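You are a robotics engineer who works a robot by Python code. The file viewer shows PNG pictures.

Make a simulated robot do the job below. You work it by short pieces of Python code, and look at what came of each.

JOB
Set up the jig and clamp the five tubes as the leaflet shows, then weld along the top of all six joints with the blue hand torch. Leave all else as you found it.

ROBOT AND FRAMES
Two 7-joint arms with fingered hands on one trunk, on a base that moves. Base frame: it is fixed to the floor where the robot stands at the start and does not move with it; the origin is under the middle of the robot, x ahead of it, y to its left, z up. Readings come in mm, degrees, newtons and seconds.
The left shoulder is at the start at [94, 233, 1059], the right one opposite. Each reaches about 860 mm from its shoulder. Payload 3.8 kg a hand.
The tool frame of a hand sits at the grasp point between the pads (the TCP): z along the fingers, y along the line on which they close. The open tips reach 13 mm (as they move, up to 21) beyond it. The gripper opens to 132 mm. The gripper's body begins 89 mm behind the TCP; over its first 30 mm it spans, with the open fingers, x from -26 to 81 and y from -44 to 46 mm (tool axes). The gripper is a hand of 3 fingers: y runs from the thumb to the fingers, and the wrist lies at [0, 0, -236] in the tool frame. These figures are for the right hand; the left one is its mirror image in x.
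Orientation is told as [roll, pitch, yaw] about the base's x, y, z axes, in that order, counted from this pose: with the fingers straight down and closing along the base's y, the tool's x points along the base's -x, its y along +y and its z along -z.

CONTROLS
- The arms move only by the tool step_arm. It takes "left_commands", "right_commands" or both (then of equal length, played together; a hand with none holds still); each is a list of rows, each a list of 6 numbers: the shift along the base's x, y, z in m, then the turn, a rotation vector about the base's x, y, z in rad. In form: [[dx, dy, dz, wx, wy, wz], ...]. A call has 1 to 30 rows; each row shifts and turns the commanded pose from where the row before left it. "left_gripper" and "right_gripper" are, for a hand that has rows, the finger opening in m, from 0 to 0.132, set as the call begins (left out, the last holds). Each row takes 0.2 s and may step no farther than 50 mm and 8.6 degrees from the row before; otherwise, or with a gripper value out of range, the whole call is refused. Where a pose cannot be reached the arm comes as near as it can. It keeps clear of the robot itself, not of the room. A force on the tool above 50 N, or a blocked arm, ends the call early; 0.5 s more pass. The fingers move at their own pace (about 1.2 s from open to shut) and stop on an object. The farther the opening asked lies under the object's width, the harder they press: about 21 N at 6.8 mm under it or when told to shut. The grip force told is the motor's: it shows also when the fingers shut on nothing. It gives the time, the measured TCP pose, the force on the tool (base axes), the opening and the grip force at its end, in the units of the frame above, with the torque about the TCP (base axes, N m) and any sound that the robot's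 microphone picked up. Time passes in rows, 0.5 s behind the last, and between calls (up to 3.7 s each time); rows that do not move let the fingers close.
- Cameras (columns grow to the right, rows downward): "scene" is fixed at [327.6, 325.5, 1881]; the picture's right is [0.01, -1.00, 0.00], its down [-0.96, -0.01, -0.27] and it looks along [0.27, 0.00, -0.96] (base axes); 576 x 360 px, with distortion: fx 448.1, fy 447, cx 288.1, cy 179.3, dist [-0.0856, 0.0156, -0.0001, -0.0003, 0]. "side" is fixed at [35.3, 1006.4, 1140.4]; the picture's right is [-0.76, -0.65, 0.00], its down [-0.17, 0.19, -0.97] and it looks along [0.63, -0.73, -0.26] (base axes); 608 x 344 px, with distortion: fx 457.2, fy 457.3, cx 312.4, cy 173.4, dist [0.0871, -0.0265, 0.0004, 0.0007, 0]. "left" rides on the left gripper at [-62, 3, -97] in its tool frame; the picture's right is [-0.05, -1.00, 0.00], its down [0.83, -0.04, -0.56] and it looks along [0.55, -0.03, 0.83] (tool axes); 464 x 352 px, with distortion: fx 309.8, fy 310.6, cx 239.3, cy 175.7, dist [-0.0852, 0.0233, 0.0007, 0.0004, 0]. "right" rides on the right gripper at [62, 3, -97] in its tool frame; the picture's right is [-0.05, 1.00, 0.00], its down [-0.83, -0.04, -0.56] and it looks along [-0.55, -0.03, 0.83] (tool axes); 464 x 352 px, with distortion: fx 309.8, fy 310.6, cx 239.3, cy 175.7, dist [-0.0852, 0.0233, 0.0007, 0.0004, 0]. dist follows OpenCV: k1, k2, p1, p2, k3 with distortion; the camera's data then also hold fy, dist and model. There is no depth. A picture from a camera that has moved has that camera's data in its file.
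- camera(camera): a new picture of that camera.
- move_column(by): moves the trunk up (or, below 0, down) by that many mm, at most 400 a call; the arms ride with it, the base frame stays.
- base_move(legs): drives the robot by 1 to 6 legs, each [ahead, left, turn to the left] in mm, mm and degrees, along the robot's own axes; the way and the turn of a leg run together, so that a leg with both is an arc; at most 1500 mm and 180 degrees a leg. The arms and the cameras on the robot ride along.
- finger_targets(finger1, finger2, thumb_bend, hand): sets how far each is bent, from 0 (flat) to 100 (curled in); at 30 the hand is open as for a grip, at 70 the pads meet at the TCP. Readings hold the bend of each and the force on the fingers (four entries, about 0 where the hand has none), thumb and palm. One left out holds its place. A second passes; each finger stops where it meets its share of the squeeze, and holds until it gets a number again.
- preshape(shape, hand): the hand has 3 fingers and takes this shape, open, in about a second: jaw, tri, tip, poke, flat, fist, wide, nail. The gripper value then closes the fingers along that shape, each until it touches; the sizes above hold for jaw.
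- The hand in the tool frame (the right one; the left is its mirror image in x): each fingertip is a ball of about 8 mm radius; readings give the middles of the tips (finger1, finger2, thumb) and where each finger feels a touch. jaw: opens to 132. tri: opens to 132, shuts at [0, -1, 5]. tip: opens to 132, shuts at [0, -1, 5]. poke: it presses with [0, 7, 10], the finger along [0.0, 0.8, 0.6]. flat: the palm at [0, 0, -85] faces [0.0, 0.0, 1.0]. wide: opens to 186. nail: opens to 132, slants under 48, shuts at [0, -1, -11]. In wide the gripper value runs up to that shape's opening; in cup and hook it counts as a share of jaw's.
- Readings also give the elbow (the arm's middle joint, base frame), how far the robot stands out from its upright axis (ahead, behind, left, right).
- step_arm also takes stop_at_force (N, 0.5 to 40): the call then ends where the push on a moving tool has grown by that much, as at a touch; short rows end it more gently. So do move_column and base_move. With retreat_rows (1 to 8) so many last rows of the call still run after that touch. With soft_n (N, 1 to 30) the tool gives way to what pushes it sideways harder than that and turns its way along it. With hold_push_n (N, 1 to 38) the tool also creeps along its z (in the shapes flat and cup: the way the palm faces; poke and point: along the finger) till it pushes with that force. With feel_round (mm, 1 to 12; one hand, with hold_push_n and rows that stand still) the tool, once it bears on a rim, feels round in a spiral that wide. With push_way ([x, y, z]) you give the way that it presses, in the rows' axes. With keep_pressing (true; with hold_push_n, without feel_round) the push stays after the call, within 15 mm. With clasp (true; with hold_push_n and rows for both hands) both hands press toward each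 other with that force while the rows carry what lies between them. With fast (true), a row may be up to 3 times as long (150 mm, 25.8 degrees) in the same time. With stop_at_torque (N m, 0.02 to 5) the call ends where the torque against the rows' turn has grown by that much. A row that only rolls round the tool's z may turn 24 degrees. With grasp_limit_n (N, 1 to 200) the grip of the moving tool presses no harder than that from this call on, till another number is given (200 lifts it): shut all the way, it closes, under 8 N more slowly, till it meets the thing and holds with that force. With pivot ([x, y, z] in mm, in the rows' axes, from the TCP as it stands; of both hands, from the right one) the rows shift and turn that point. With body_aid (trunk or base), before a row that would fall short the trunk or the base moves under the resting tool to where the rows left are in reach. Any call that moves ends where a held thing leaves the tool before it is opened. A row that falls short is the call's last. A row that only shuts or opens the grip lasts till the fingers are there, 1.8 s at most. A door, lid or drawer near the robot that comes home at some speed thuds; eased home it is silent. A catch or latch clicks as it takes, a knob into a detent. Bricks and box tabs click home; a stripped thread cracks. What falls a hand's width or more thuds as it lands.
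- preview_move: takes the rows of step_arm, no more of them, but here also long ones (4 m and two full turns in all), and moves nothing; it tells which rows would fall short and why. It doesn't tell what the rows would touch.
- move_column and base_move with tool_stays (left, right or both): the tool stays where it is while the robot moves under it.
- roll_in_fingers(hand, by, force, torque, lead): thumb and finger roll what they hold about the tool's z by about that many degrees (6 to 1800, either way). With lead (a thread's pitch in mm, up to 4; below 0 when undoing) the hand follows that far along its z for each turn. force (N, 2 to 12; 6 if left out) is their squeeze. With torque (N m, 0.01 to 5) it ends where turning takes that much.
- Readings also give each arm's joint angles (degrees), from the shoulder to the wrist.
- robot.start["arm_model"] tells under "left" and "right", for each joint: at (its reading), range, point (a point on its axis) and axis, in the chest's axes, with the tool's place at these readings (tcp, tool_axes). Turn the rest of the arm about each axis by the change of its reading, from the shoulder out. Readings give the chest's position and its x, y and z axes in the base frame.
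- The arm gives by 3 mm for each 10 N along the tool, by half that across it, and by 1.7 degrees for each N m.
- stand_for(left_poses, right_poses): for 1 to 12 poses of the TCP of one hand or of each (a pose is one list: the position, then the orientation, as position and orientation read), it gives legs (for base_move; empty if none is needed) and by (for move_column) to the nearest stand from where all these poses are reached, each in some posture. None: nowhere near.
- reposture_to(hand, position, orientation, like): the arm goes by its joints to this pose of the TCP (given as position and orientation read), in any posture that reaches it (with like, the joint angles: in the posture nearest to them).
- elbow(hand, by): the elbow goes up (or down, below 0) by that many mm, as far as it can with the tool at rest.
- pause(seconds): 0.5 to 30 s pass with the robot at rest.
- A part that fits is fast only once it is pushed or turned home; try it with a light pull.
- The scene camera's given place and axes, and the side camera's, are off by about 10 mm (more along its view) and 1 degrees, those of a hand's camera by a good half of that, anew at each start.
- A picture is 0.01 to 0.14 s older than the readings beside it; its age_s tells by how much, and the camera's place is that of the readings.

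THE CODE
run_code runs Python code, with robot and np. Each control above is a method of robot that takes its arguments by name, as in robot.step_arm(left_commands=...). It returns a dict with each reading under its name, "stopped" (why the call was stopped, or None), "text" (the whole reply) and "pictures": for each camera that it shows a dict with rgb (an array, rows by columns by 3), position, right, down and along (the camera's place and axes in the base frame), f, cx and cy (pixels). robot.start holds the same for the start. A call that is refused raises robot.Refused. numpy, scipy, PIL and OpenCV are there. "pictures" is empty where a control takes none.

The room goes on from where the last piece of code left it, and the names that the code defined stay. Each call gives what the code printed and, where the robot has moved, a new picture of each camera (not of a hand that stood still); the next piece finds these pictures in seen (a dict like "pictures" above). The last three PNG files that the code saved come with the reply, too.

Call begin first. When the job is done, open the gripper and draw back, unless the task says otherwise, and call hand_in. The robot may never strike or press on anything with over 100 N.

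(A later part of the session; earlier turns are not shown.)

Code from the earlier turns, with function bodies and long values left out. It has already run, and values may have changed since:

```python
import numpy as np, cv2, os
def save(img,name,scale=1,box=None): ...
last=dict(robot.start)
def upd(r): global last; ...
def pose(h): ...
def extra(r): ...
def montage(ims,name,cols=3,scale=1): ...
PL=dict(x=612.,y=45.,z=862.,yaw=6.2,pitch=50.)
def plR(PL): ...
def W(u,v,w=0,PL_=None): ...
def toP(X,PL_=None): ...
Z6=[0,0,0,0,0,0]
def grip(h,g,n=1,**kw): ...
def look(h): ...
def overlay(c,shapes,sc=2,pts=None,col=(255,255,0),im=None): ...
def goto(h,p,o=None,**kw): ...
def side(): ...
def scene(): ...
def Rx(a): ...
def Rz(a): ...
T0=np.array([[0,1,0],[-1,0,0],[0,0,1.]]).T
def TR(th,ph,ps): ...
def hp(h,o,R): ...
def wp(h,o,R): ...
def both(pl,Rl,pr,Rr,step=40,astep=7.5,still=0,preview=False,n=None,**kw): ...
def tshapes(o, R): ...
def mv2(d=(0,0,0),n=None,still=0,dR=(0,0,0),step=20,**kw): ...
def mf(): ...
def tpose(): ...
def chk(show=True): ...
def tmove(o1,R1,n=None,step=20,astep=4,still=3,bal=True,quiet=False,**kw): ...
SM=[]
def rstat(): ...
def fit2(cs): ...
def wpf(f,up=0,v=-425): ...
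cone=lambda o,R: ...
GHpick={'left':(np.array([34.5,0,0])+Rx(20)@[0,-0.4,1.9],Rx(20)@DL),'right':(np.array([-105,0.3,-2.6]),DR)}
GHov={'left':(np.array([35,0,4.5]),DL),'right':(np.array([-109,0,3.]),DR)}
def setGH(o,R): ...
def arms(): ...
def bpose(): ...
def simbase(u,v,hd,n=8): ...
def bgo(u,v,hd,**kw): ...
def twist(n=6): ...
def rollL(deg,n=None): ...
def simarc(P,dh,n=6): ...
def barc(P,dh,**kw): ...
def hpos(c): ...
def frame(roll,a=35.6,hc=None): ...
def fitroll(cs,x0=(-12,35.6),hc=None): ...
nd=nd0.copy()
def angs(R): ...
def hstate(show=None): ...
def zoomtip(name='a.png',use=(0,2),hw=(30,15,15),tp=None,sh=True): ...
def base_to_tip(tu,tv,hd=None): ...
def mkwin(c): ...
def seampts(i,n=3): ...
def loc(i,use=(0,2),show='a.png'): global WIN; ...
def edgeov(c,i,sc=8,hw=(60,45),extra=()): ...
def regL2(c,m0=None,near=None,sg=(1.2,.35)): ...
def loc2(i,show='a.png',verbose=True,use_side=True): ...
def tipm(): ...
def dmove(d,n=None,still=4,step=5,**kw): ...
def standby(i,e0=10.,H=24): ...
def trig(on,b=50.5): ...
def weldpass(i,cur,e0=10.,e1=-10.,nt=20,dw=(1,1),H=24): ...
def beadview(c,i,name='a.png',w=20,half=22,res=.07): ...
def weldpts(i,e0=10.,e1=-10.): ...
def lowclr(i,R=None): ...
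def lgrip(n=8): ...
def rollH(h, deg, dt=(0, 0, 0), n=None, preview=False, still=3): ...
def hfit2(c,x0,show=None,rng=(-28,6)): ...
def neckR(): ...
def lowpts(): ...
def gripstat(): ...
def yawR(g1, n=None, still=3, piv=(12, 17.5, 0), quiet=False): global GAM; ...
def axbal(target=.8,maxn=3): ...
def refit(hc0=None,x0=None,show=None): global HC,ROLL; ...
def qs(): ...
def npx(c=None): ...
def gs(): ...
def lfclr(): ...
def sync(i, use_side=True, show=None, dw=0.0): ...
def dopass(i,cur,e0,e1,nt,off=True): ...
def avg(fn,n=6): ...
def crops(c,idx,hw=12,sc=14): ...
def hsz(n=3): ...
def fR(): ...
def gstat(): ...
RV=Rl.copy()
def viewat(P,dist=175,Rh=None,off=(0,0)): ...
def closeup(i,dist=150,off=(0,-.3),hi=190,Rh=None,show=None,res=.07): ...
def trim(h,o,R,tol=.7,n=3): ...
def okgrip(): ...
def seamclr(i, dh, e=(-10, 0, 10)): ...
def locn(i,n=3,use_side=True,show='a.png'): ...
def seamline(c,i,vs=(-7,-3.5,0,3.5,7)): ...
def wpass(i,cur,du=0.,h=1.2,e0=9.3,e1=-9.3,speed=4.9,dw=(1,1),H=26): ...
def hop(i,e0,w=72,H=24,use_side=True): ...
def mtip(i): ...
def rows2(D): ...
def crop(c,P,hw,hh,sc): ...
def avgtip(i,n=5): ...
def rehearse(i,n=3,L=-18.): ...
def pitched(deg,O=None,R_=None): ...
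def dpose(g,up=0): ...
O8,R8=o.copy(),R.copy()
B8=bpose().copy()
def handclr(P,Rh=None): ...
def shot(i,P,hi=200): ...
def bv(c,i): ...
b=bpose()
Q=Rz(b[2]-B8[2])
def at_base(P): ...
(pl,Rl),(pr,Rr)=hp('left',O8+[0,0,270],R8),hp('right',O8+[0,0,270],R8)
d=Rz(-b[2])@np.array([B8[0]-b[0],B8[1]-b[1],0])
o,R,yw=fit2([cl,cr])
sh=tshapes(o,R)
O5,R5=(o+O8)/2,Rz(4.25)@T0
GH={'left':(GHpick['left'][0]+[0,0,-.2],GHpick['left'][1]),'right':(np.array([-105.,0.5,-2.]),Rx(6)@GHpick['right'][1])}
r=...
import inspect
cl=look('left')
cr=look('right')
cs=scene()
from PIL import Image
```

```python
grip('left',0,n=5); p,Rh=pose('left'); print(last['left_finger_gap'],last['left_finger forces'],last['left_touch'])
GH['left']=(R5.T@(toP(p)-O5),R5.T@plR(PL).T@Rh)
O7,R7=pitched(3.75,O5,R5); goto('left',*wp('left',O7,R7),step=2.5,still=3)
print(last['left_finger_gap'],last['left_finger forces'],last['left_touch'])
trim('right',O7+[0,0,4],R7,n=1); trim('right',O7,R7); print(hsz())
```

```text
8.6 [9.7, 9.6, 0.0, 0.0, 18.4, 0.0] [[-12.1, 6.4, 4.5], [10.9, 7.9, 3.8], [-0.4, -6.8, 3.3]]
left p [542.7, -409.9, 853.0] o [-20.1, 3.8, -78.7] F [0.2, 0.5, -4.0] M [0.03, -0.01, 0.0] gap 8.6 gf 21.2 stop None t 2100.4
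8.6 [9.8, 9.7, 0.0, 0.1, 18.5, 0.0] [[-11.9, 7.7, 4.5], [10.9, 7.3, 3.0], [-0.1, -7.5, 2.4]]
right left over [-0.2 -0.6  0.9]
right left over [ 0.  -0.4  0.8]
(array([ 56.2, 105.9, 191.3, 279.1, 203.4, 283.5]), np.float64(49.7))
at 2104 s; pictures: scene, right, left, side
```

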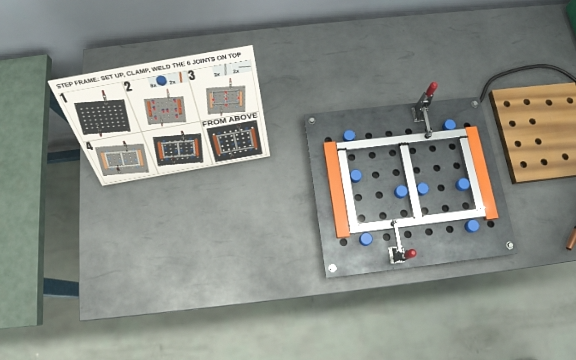

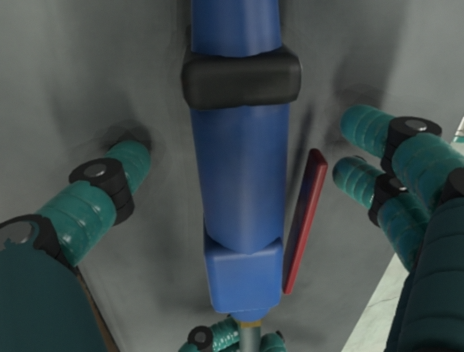

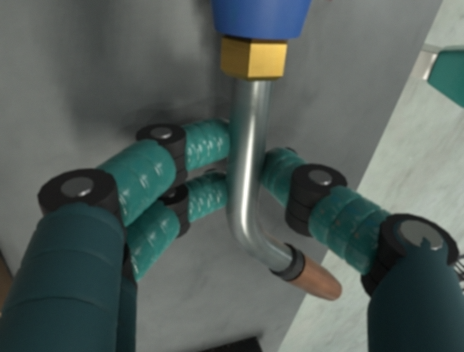

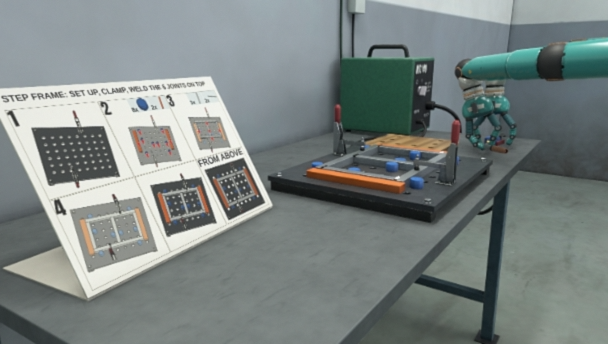

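```python
grip('right',64,n=3); r=grip('right',0,n=10); print(extra(r)); print(last['right_finger_gap'],last['right_finger forces'],last['right_touch'],last['right_bend'])
GH=dict(GH);setGH(O7,R7);NK=np.array([0,-1.2,2.5]);HC=np.array([1.5,-2.5]); gstat()
if okgrip():
    mv2([0,0,20],n=7,still=4); gstat(); print(last['right_finger forces'],last['left_finger forces'],sum(mf()).round(1))
```

```text
heard: click
32.8 [12.5, 5.2, 0.0, 0.0, 18.9, 0.0] [[12.1, 17.9, 4.0], [-10.5, 25.1, 4.0], [0.0, -15.2, 1.3]] [61.0, 57.0, 62.0]
   npx [328.1 288. ] hsz (array([ 57.7, 108.7, 200. , 288.7, 206.5, 293.2]), np.float64(50.9)) FRtool [ 0.1 -0.4 -0.1] bend [61.0, 57.0, 62.0] touchL [3.9 3.7 2.5]
   npx [327.1 286.6] hsz (array([ 58.4, 109.2, 199.5, 288.6, 206.4, 293. ]), np.float64(50.8)) FRtool [ 0.6 -1.6  5. ] bend [61.0, 57.0, 62.0] touchL [3.6 3.5 3.8]
[12.8, 5.1, 0.0, 0.1, 19.6, 0.1] [9.4, 9.6, 0.0, 0.0, 19.9, 0.1] [ 0.2  0.1 -6.8]
at 2112 s; pictures: scene, right, left, side
```

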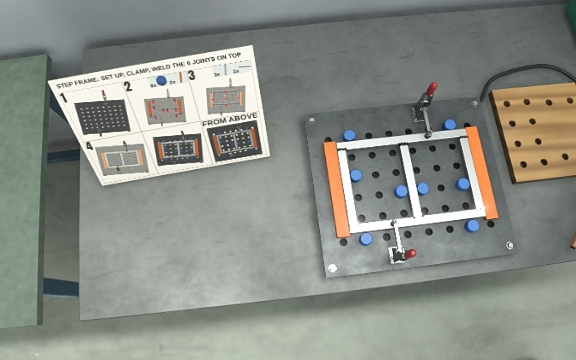

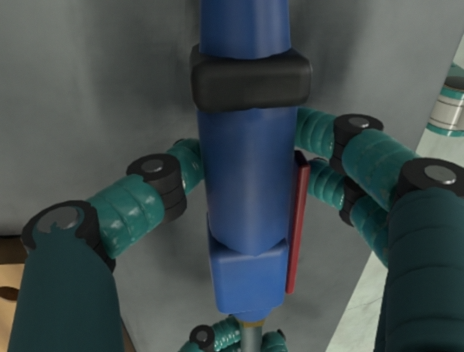

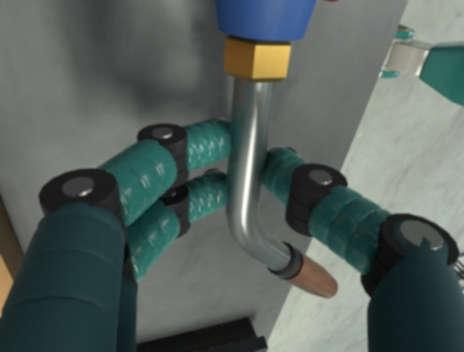

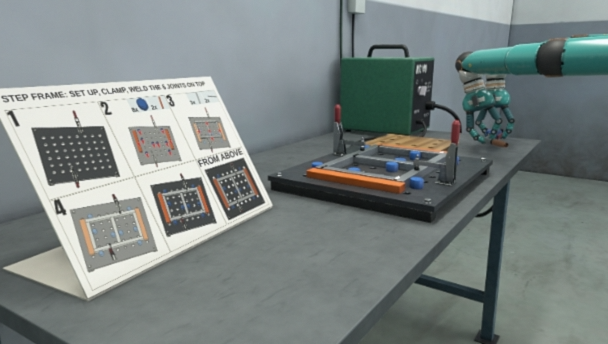

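```python
import linecache
for f,v in ((0.1,-468),(0.2,-460),(0.3,-452),(0.4,-445)):
    o1,R1=wpf(f,v=v,up=20);r=tmove(o1,R1,step=8,astep=2);gstat()
    if r['stopped'] or not okgrip():break
```

```text
o [-133.6 -467.7   37. ] tip [-215.4 -332.    18.7] rel [ 1.7 -0.2 -1.1] FL [-0.6  0.8 -0.5] FR [ 0.7  0.  -6.7] sum [ 0.2 -0.4 -7.3] None  [13.1, 5.5, 0.0, 0.0, 19.1] [9.9, 9.4, 0.1, 0.1, 20.0]
   npx [327.4 287.5] hsz (array([ 58.5, 109.4, 199.2, 287.7, 210.8, 289.1]), np.float64(50.9)) FRtool [-0.6 -0.7  6.7] bend [61.0, 57.0, 62.0] touchL [4.3 4.1 3.2]
o [-127.4 -458.7   52.6] tip [-216.1 -331.7   14.4] rel [ 0.4 -1.4  0.4] FL [-0.5  0.6 -0.5] FR [ 1.4  1.4 -6.8] sum [-0.1 -0.4 -7.6] None  [13.9, 5.3, 0.1, 0.0, 18.6] [10.0, 9.5, 0.0, 0.1, 20.1]
   npx [328.9 286.9] hsz (array([ 58.2, 108.8, 200. , 288.1, 210.7, 293.2]), np.float64(50.6)) FRtool [-1.4  0.6  6.9] bend [61.0, 57.0, 62.0] touchL [4.1 3.8 3.6]
o [-124.4 -452.    69.4] tip [-217.6 -335.7   12.5] rel [ 1.1 -0.9  0.5] FL [ 1.   0.7 -0.6] FR [ 0.4  2.2 -6.3] sum [-0.3 -0.5 -7.6] None  [14.5, 5.5, 0.0, 0.0, 18.3] [11.0, 9.1, 0.0, 0.0, 20.5]
   npx [328.3 288. ] hsz (array([ 57.2, 107.9, 200.2, 288.2, 210. , 293.6]), np.float64(50.7)) FRtool [-0.4  1.6  6.5] bend [61.0, 57.0, 62.0] touchL [4.1 4.5 2.4]
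o [-117.7 -445.1   87.9] tip [-210.3 -340.5   11.1] rel [ 0.8 -0.7  0.3] FL [2.3 0.5 0.3] FR [-0.2  3.3 -6.4] sum [-0.5 -0.5 -7.5] None  [15.9, 4.9, 0.1, 0.0, 18.3] [10.8, 9.2, 0.0, 0.0, 20.6]
   npx [328.6 289.8] hsz (array([ 57.5, 108.1, 200.8, 288.8, 205.9, 293.7]), np.float64(50.6)) FRtool [0.2 2.5 6.7] bend [61.0, 56.0, 62.0] touchL [4.4 4.  2.9]
at 2120 s; pictures: scene, right, left, side
```

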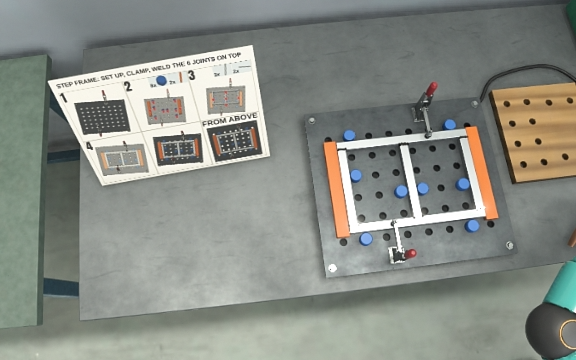

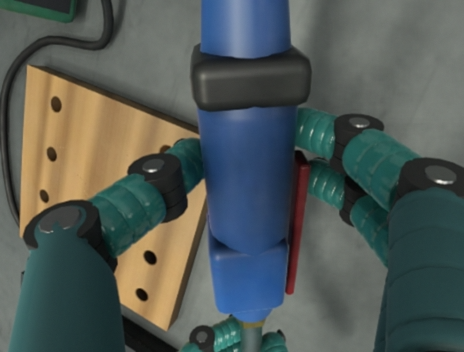

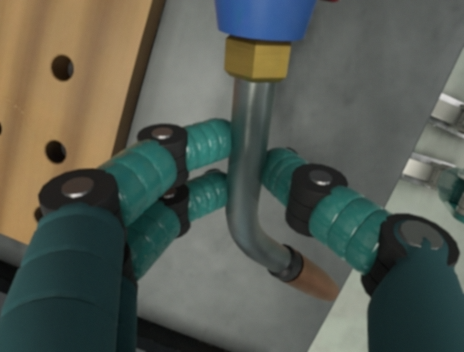

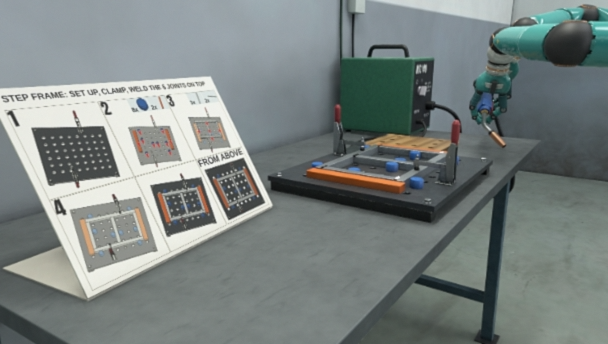

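```python
ok=True
for f in (0.5,0.6,0.7,0.8):
    o1,R1=wpf(f,v=-445,up=22);r=tmove(o1,R1,step=8,astep=2);gstat()
    if r['stopped'] or not okgrip(): ok=False;break
if ok:
    x,e,n=fitroll([look('left')],(-18,35.5));print(x,e,n)
    print(angs(tpose()[1]),angs(frame(*x)[1]))
```

```text
o [-115.1 -444.8  107.7] tip [-206.5 -354.1   13.6] rel [ 2.5 -1.5 -1. ] FL [ 1.6  0.2 -0.2] FR [ 1.3  4.  -5.5] sum [-0.4 -0.5 -7.6] None  [16.3, 5.2, 0.1, 0.0, 18.1] [10.8, 9.4, 0.1, 0.0, 20.5]
   npx [327.5 288.1] hsz (array([ 58. , 108.8, 201.8, 289.7, 207.1, 294.4]), np.float64(50.8)) FRtool [-1.3  3.4  5.9] bend [60.0, 56.0, 63.0] touchL [5.1 4.  3.1]
o [-110.  -445.6  123.2] tip [-194.1 -368.1   11.9] rel [ 0.9 -0.8 -1.5] FL [ 1.4  0.3 -0.5] FR [ 2.5  4.7 -4.4] sum [-0.7 -0.4 -8. ] None  [16.4, 5.6, 0.1, 0.0, 17.6] [11.0, 9.2, 0.0, 0.0, 20.3]
   npx [328.2 290.2] hsz (array([ 57.6, 108.7, 202.5, 290.8, 207.2, 295.1]), np.float64(51.0)) FRtool [-2.5  4.2  4.8] bend [60.0, 56.0, 63.0] touchL [4.  3.4 2.4]
o [-104.9 -444.2  137.9] tip [-181.  -381.7   12.4] rel [ 0.5 -1.1 -2.1] FL [ 1.5 -0.2 -0.5] FR [ 3.   5.  -3.4] sum [-0.5 -0.3 -7.7] None  [16.6, 5.5, 0.0, 0.0, 17.4] [11.2, 9.0, 0.1, 0.0, 20.2]
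   npx [328.7 288.9] hsz (array([ 57.9, 109.2, 203.4, 291.9, 207. , 295.2]), np.float64(51.3)) FRtool [-3.   4.6  3.9] bend [60.0, 56.0, 63.0] touchL [2.9 4.2 3.8]
o [-100.3 -446.   151.4] tip [-164.2 -398.    13.3] rel [ 1.4  0.1 -1.6] FL [ 3.8 -0.1 -0.5] FR [ 1.5  5.1 -2.4] sum [-0.7 -0.3 -7.7] None  [16.6, 5.8, 0.0, 0.0, 17.1] [10.5, 9.8, 0.0, 0.1, 20.3]
   npx [326.4 289.6] hsz (array([ 58.1, 109.7, 202.7, 291.7, 207. , 295.1]), np.float64(51.6)) FRtool [-1.4  4.8  2.9] bend [60.0, 56.0, 63.0] touchL [2.9 4.3 3.1]
[-21.615  31.909] 0.3730776221817696 [48]
[48.9 26.6 -6.9] [48.  25.5 -5.9]
at 2126 s; pictures: scene, right, left, side
```

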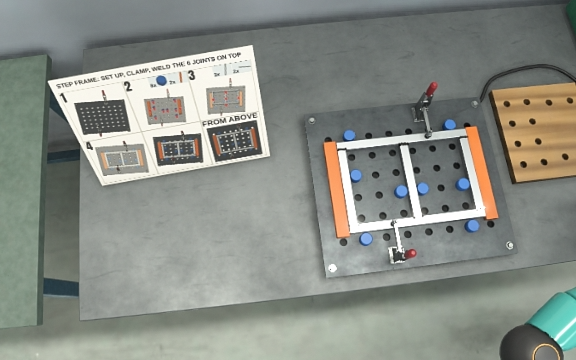

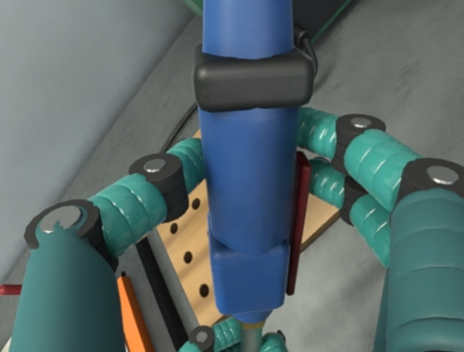

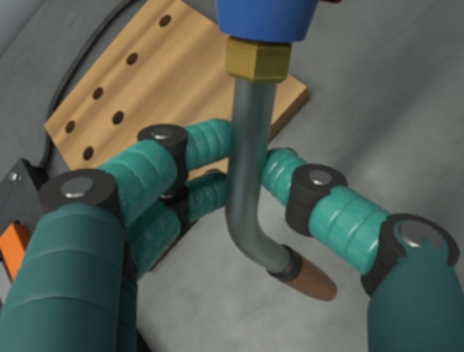

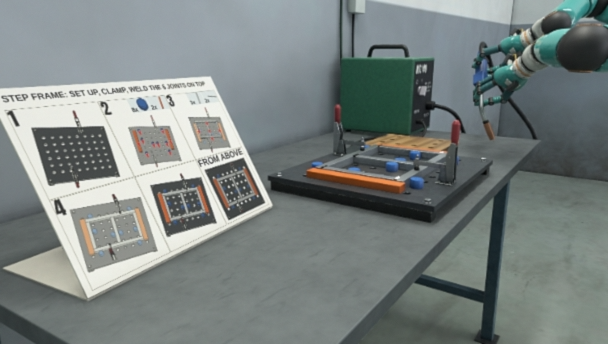

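```python
o,R=frame(-19,35.0);setGH(o,R);print(angs(R),o,tipm())
r=tmove(np.array([-85,-445,205.]),TR(53,23,-12),step=8,astep=1.5);gstat()
if okgrip() and not r['stopped']:
    r=tmove(np.array([-75,-445,255.]),TR(56,18,-18),step=8,astep=1.5);gstat()
if okgrip() and not r['stopped']:
    o,R=tpose();tmove(o+[25,0,0],R,step=8)
arms();print(bpose(),(tpose()[1]@nd).round(3))
for i in (5,3):
    for dh in(-5,0,5): print(i,dh,*seamclr(i,dh))
```

```text
[49.  27.3 -8.1] [-100.279 -447.52   151.676] [-164.706 -398.064   14.38 ]
o [ -86.  -443.7  204.9] tip [-139.9 -402.3   60.7] rel [-1.8 -0.8  1.9] FL [ 3.1  0.  -0.4] FR [ 2.7  4.9 -2. ] sum [-0.8 -0.3 -8. ] None  [16.2, 6.0, 0.0, 0.0, 17.3] [10.5, 9.8, 0.1, 0.0, 20.1]
   npx [326.9 289.2] hsz (array([ 58.9, 110.4, 202.3, 290.8, 207. , 295.1]), np.float64(51.5)) FRtool [-2.8  4.7  2.4] bend [61.0, 56.0, 63.0] touchL [3.  3.5 3.5]
o [ -74.5 -445.5  254. ] tip [-114.6 -411.1  103.4] rel [-0.6  0.7  1.1] FL [ 3.4  0.3 -0.7] FR [ 2.4  4.2 -1.6] sum [-0.2 -0.5 -7.6] None  [16.4, 5.7, 0.0, 0.0, 17.6] [10.3, 9.9, 0.1, 0.0, 20.2]
   npx [326.5 290.7] hsz (array([ 58.4, 109.9, 202.8, 291.2, 206.4, 295.1]), np.float64(51.5)) FRtool [-2.4  4.1  1.9] bend [61.0, 56.0, 63.0] touchL [3.1 3.8 2.7]
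o [ -50.  -445.7  253.1] tip [ -90.1 -411.2  102.7] rel [0.1 0.7 1.5] FL [ 3.9  0.3 -0.4] FR [ 1.7  4.3 -1.9] sum [-0.2 -0.6 -7.5] None  [16.4, 5.4, 0.0, 0.1, 17.8] [9.9, 10.2, 0.0, 0.0, 20.3]
   qL [100.1, 68.1, -62.0, 107.8, 62.2, -42.7, 104.0] qR [143.1, 32.1, -96.7, 82.6, 56.9, -93.1, -136.4] armclr [219, 503] elbows [-387.  -50.  299.] [-349. -702.  450.] clr [349. 489. 380.]
[-698.631 -501.647    1.085] [-0.346 -0.081 -0.935]
5 -5 [ 42. 183.  59.  60. 222.] [-523. -176.]
5 0 [ 43. 179.  58.  42. 223.] [-518. -229.]
5 5 [ 44. 175.  56.  28. 225.] [-508. -282.]
3 -5 [162. 110. 127. 197. 156.] [-525.  123.]
3 0 [164. 106. 128. 189. 163.] [-519.   69.]
3 5 [166. 104. 129. 181. 169.] [-509.   17.]
at 2132 s; pictures: scene, right, left, side
```

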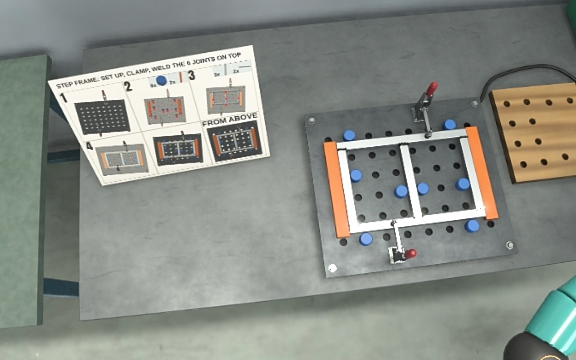

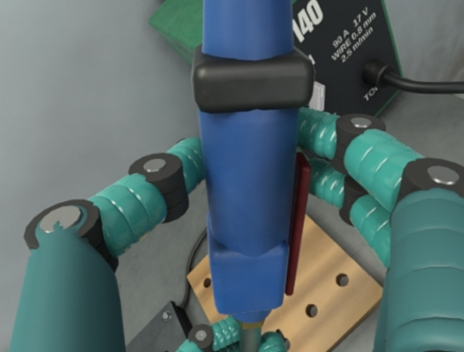

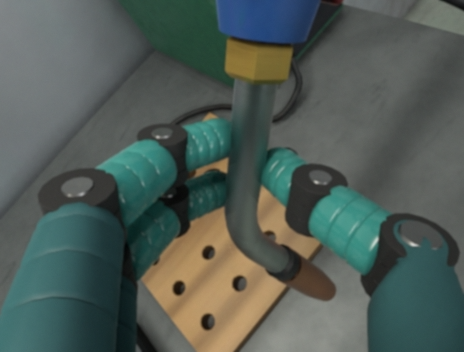

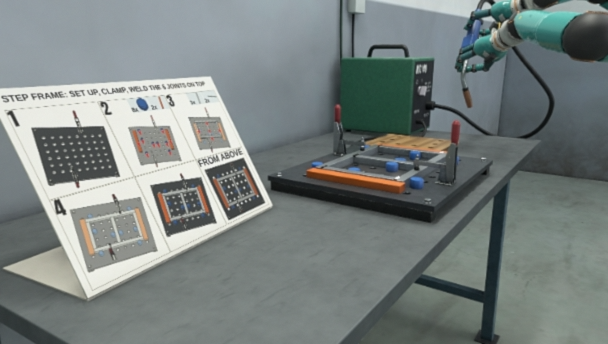

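```python
base_to_tip(-75,-149);gstat()
if okgrip(): tp=hop(5,9.0); print(tp,tipm())
```

```text
min clr L,R,torch,armL,armR [160. 298. 181. 118. 292.] tip end [ -75.  -149.   102.7]
base [-680.5 -239.2    1. ] None  tip [ -75.1 -148.8  103.6] FL [ 3.8  0.6 -0.3] FR [ 1.8  3.4 -1.7] sum [-0.2 -0.1 -7.2] [16.2, 5.5, 0.0, 0.0, 17.7] [9.7, 9.7, 0.0, 0.0, 20.0]
   npx [324.  290.2] hsz (array([ 58.8, 110.3, 202.8, 291.5, 206.5, 294.6]), np.float64(51.5)) FRtool [-1.8  3.3  2. ] bend [61.0, 56.0, 63.0] touchL [3.2 3.7 2.9]
min clr L,R,torch,armL,armR [ 96. 243.  77. 107. 275.] tip end [ 100.6 -137.6  103.6]
base [-509.3 -229.2    1. ] None  tip [  99.4 -135.7  103.3] FL [ 2.6  0.5 -0.7] FR [ 3.3  3.7 -1.3] sum [-0.4 -0.1 -7.5] [16.3, 5.6, 0.0, 0.0, 17.7] [9.8, 9.9, 0.0, 0.0, 19.8]
   npx [325.3 290.5] hsz (array([ 59.8, 111.2, 202. , 290.7, 206.8, 294.8]), np.float64(51.4)) FRtool [-3.3  3.6  1.6] bend [61.0, 56.0, 63.0] touchL [3.1 4.2 3.4]
low clearance [ 41. 179.  58.  43. 222.]
wire [ 103.2 -134.5  106.4] at model height [ 103.6 -134.5  103.3] model [  99.4 -135.7  103.3] dist 222.3 reg [ 0.4  0.2  2.2 -0.1 -0.2  0.3] 55 0.05 [(53, -0.02, 0.54), None]
[ 103.186 -134.503  106.411] [  99.392 -135.708  103.339]
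at 2139 s; pictures: scene, right, left, side, a.png
```

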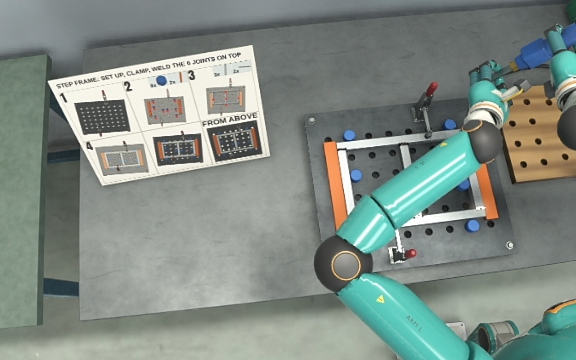

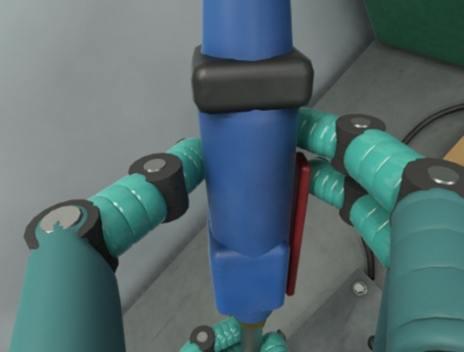

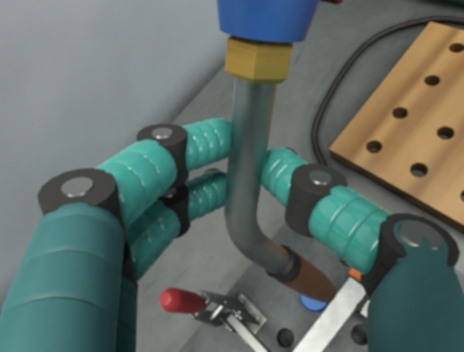

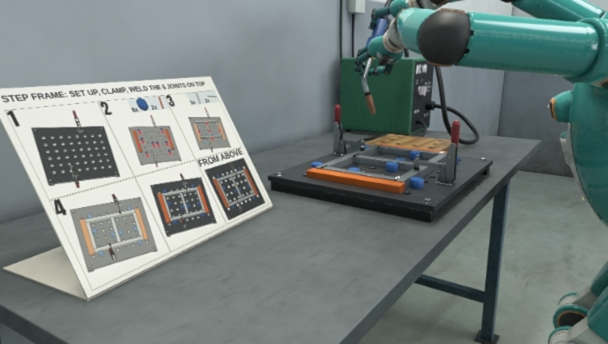

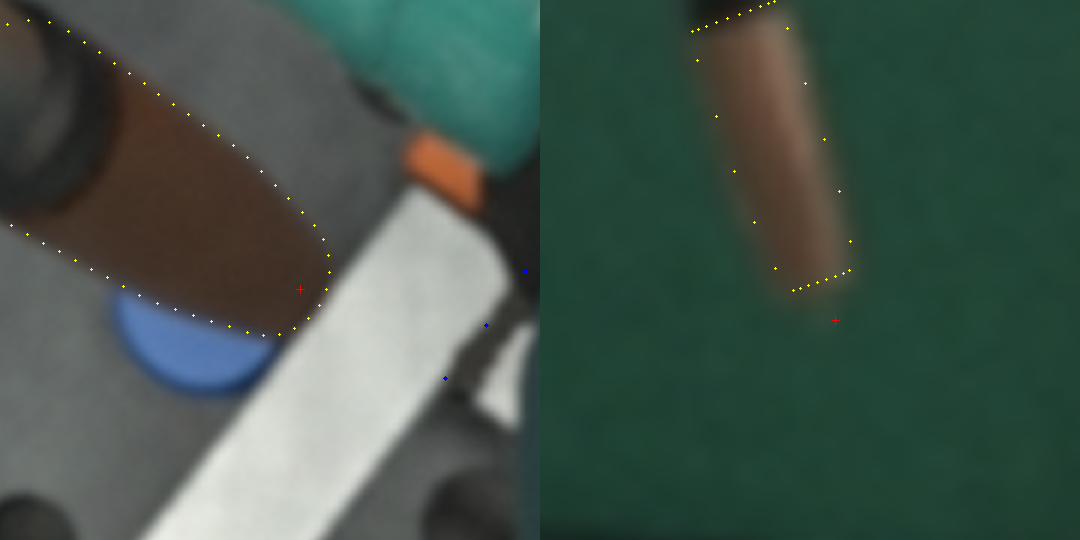

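```python
o,R=tpose();setGH(o+(loc2.tq-tipm()),R)
standby(5,8.8);tp,tq=locn(5);rstat();print(lowclr(5))
print(seamline(loc2.cs[0],5));beadview(loc2.cs[0],5,'b.png');
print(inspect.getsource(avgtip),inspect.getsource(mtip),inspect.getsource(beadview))
```

```text
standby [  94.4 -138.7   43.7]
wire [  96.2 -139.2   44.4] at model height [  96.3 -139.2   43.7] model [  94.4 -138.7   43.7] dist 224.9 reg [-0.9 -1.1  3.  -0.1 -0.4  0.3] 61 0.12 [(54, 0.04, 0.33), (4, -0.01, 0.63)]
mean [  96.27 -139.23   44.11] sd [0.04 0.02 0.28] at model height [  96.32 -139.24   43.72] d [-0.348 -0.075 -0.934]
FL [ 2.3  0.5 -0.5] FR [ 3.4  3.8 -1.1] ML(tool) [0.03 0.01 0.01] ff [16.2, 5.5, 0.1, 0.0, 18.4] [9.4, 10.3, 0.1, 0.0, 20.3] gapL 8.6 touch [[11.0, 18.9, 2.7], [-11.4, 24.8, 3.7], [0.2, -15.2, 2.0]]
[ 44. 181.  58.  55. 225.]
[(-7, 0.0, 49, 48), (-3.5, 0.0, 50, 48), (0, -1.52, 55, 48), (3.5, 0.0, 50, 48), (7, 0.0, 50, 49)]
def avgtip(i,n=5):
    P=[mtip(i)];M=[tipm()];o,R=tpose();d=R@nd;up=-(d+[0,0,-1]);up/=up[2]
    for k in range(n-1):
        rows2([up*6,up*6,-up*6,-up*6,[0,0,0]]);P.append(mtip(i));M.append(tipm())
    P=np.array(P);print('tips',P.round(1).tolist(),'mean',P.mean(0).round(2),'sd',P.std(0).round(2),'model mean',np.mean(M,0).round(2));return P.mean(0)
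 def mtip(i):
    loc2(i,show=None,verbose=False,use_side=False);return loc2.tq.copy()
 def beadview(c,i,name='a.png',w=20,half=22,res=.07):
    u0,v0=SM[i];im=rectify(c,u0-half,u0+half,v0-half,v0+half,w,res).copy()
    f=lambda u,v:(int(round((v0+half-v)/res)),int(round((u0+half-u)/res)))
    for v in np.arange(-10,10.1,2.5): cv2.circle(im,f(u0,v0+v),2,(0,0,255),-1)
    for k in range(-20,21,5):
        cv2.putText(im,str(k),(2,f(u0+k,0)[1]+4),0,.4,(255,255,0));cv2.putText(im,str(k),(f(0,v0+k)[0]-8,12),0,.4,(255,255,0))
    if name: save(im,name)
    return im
at 2142 s; pictures: scene, right, left, side, a.png, b.png
```

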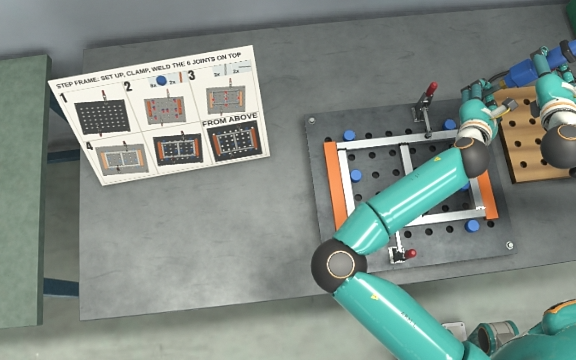

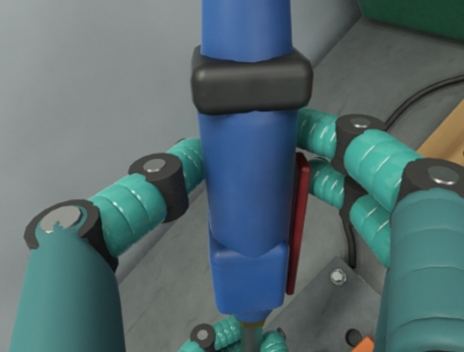

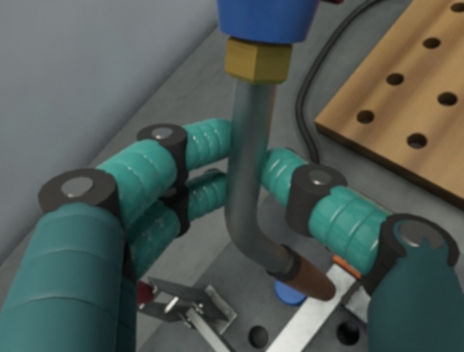

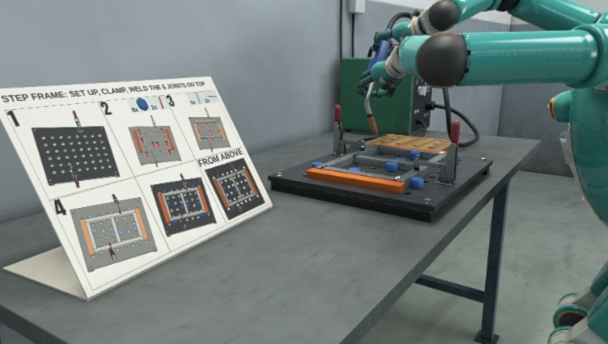

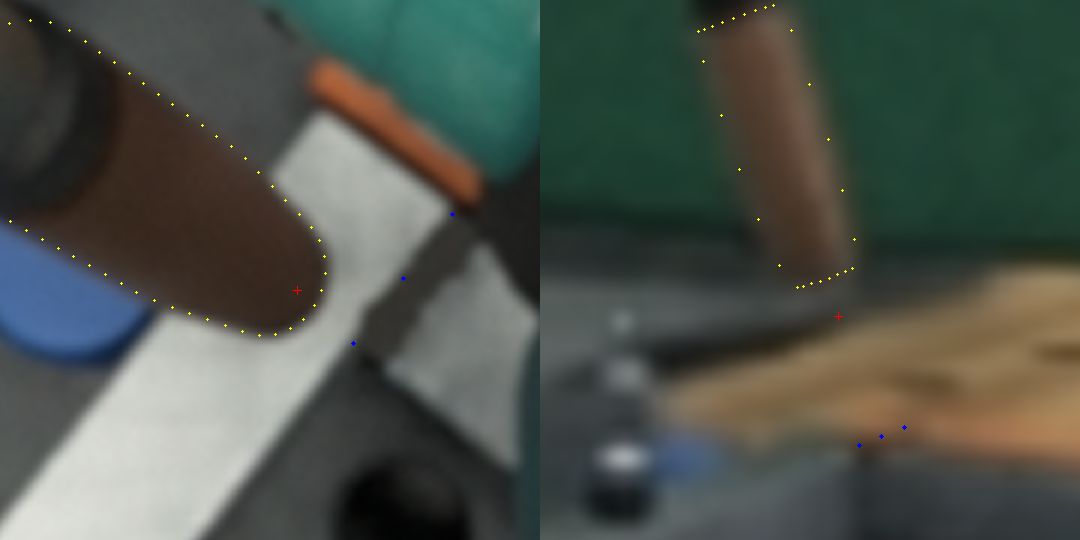

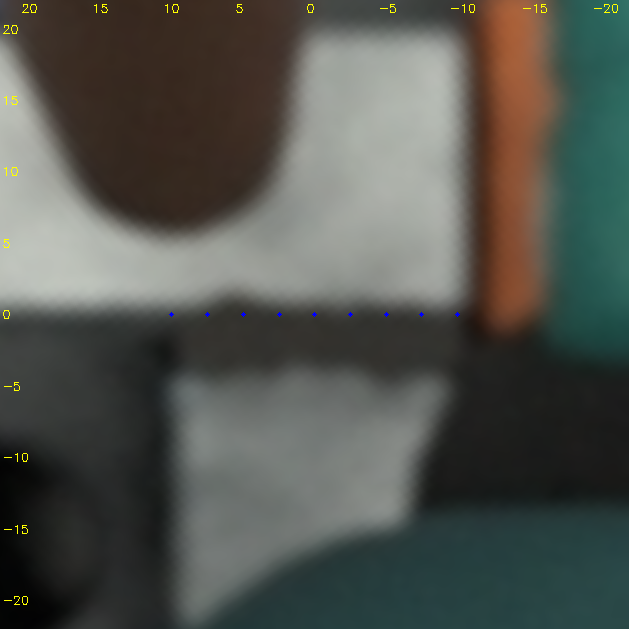

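```python
def wpass2(i,cur,du=0.,h=1.2,e0=9.3,e1=-9.3,speed=4.9,dw=(1,1),H=30):
    o,R=tpose();d=R@nd;up=-(d+[0,0,-1]);up/=up[2];off=d/d[2]*h
    a=np.array([SM[i][0]+du,SM[i][1]+e0,20])+off;b=np.array([SM[i][0]+du,SM[i][1]+e1,20])+off
    nt=int(round(abs(e1-e0)/speed/.2));d0=a-np.array(cur)
    D=[d0*.5,d0*.5]+[np.zeros(3)]*dw[0]+[(b-a)/nt]*nt+[np.zeros(3)]*dw[1]+[up*H*.8,up*H*.2]
    assert len(D)<=30
    rows=[list(np.r_[plR(PL)@x/1000,0,0,0]) for x in D];t0=last['time_s'];m0=tipm()
    r=upd(robot.step_arm(left_commands=rows,right_commands=rows))
    print('pass',len(rows),'rows',round(r['time_s']-t0,1),'s',r['stopped'],extra(r),'end error',(tipm()-m0+cur-(b+up*H)).round(1),last['right_finger forces'][:5],npx())
    ims=[]
    for k in range(4):
        c=regL2(look('left'),near=np.array(SM[i]))[0];ims.append(beadview(c,i,None,half=18,res=.08))
        if k<3: upd(robot.pause(seconds=(1.5,2,3)[k]))
    montage(ims,'b.png',4);return r
cur=np.array([96.3,-139.24,43.9])
r=wpass2(5,cur,du=1.0,e0=9.2,e1=-8.6);gstat()
```

```text
pass 24 rows 5.4 s None  end error [-0.7 -1.   0.1] [14.7, 5.1, 0.0, 0.1, 16.7] [326.  291.7]
   npx [326.  291.5] hsz (array([ 60.6, 111.7, 201.2, 290. , 206. , 293.7]), np.float64(51.1)) FRtool [-4.1  2.9  1.6] bend [61.0, 57.0, 63.0] touchL [3.  3.4 3.1]
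at 2154 s; pictures: scene, right, left, side, b.png
```

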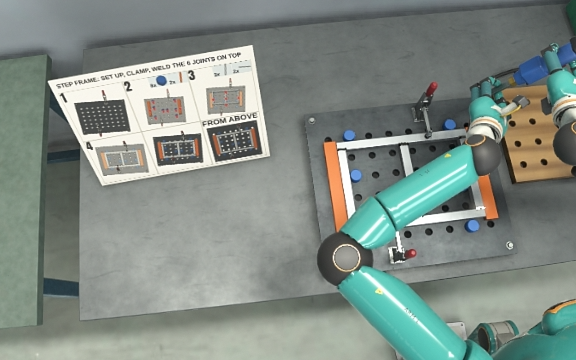

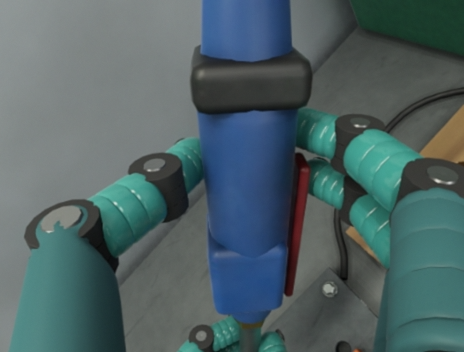

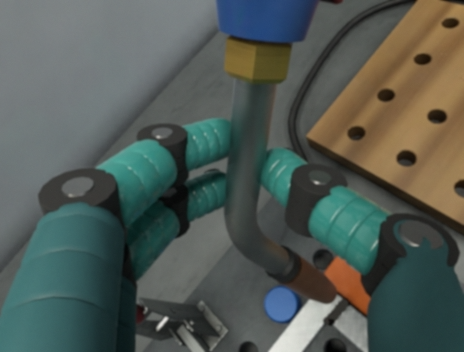

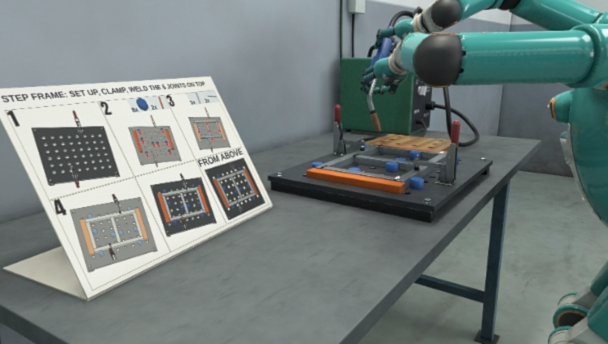

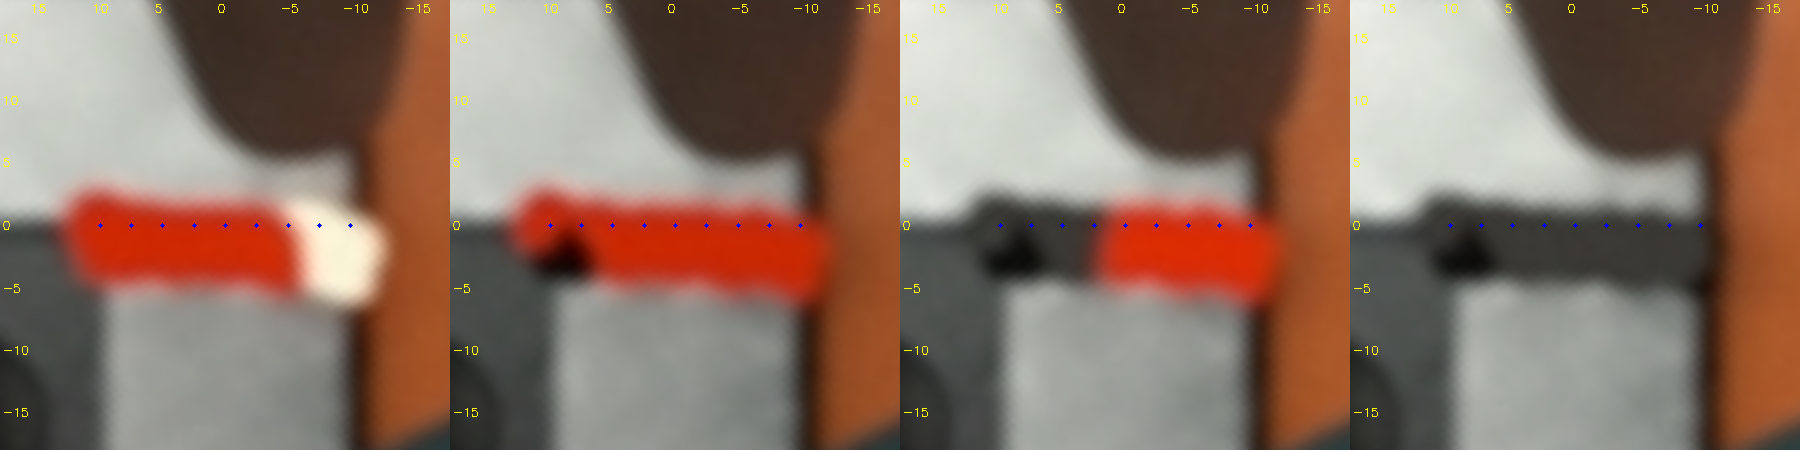

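```python
o,R=tpose();tmove(o+[0,0,100-tipm()[2]],R,step=7,quiet=True)
r=base_to_tip(35,-140)
if r is not None and not r['stopped'] and okgrip(): r=base_to_tip(35,150)
if r is not None and not r['stopped'] and okgrip(): tp=hop(3,8.6)
```

```text
min clr L,R,torch,armL,armR [107. 252.  88. 105. 291.] tip end [  35.  -140.   100.3]
base [-571.7 -211.5    1.2] None  tip [  33.8 -140.7   99.8] FL [ 1.5  0.4 -0.1] FR [ 4.5  3.6 -2. ] sum [-0.2  0.1 -7.4] [14.7, 6.1, 0.0, 0.1, 17.5] [8.6, 11.2, 0.0, 0.1, 20.3]
min clr L,R,torch,armL,armR [110. 181.  64. 111. 215.] tip end [ 35.  150.   99.8]
base [-566.1   75.5    1.5] None  tip [ 36.  149.2  99.6] FL [1.4 0.4 0. ] FR [ 3.7  4.4 -2.2] sum [-0.3 -1.1 -7.3] [15.3, 6.2, 0.0, 0.1, 17.0] [9.6, 11.0, 0.0, 0.0, 20.7]
min clr L,R,torch,armL,armR [185. 175. 168. 209. 220.] tip end [ 99.2 160.7  99.6]
base [-504.3   87.2    1.5] None  tip [ 98.1 160.5  98.9] FL [1.9 0.2 0.1] FR [ 4.2  4.8 -2.5] sum [-0.4 -0.7 -8.2] [15.3, 6.3, 0.1, 0.0, 17.0] [9.5, 11.1, 0.0, 0.1, 20.6]
   npx [323.8 291.9] hsz (array([ 59.7, 111.6, 205.1, 293.5, 206.5, 294.9]), np.float64(51.9)) FRtool [-4.2  4.6  2.9] bend [60.0, 56.0, 63.0] touchL [3.1 2.7 2.7]
low clearance [163. 106. 126. 186. 166.]
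wire [ 98.8 161.9 101.7] at model height [ 99.1 161.9  98.9] model [ 98.1 160.5  98.9] dist 222.2 reg [ 0.3  0.3  0.9 -0.4 -0.1  0.4] 118 0.09 [(49, 0.15, 0.57), (27, 0.08, 0.19)]
at 2164 s; pictures: scene, right, left, side, a.png
```

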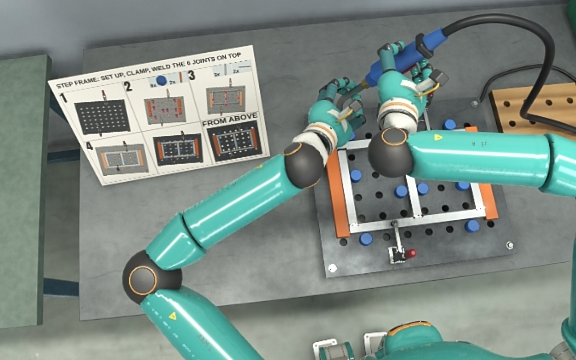

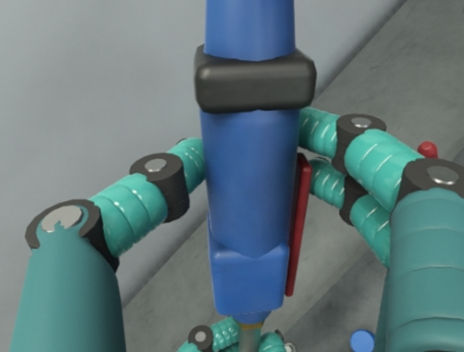

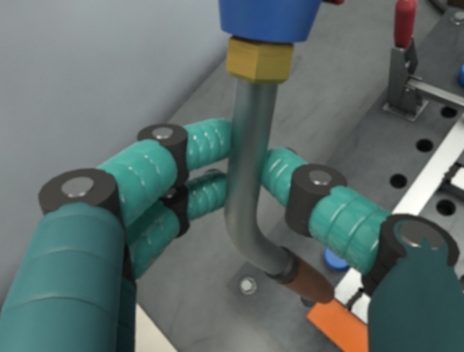

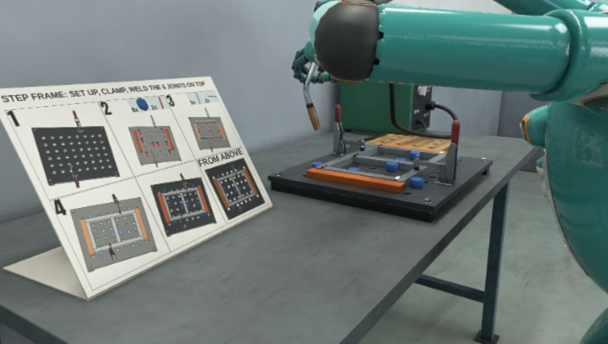

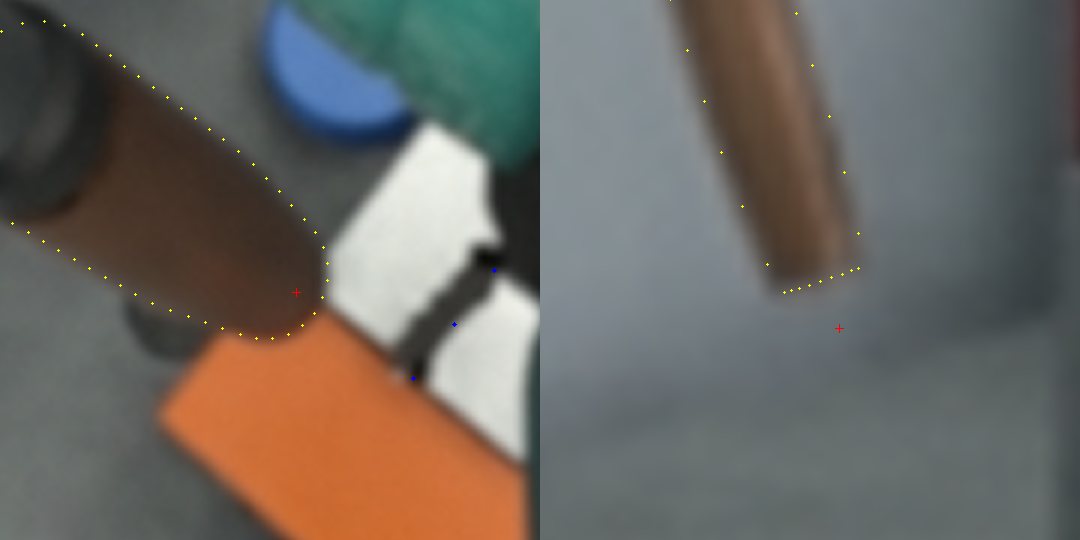

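```python
o,R=tpose();setGH(o+np.array([.9,1.4,.8]),R)
d=R@nd;a=np.array([SM[3][0],SM[3][1]+8.6,20])+d/d[2]*1.2
dmove(a+d/d[2]*24-tipm(),step=6,still=3);print(tipm())
tp,tq=locn(3);rstat();print(lowclr(3))
beadview(loc2.cs[0],3,'b.png');
```

```text
[ 99.361 161.26   45.252]
wire [100.1 161.8  45.6] at model height [100.1 161.8  45.3] model [ 99.4 161.3  45.3] dist 223.0 reg [-0.2  0.2  1.3 -0.5 -0.1  0.2] 119 0.11 [(54, 0.13, 0.79), (26, 0.17, 0.3)]
mean [100.07 161.77  45.63] sd [0.03 0.03 0.02] at model height [100.12 161.77  45.25] d [-0.345 -0.055 -0.937]
FL [2.8 0.7 0.2] FR [ 3.1  3.6 -2.1] ML(tool) [0.01 0.01 0.07] ff [15.0, 5.6, 0.0, 0.0, 17.5] [9.2, 11.2, 0.1, 0.0, 21.1] gapL 8.9 touch [[11.5, 18.6, 3.7], [-11.5, 24.3, 3.9], [-0.1, -14.0, 2.1]]
[163. 105. 127. 185. 172.]
at 2168 s; pictures: scene, right, left, side, a.png, b.png
```

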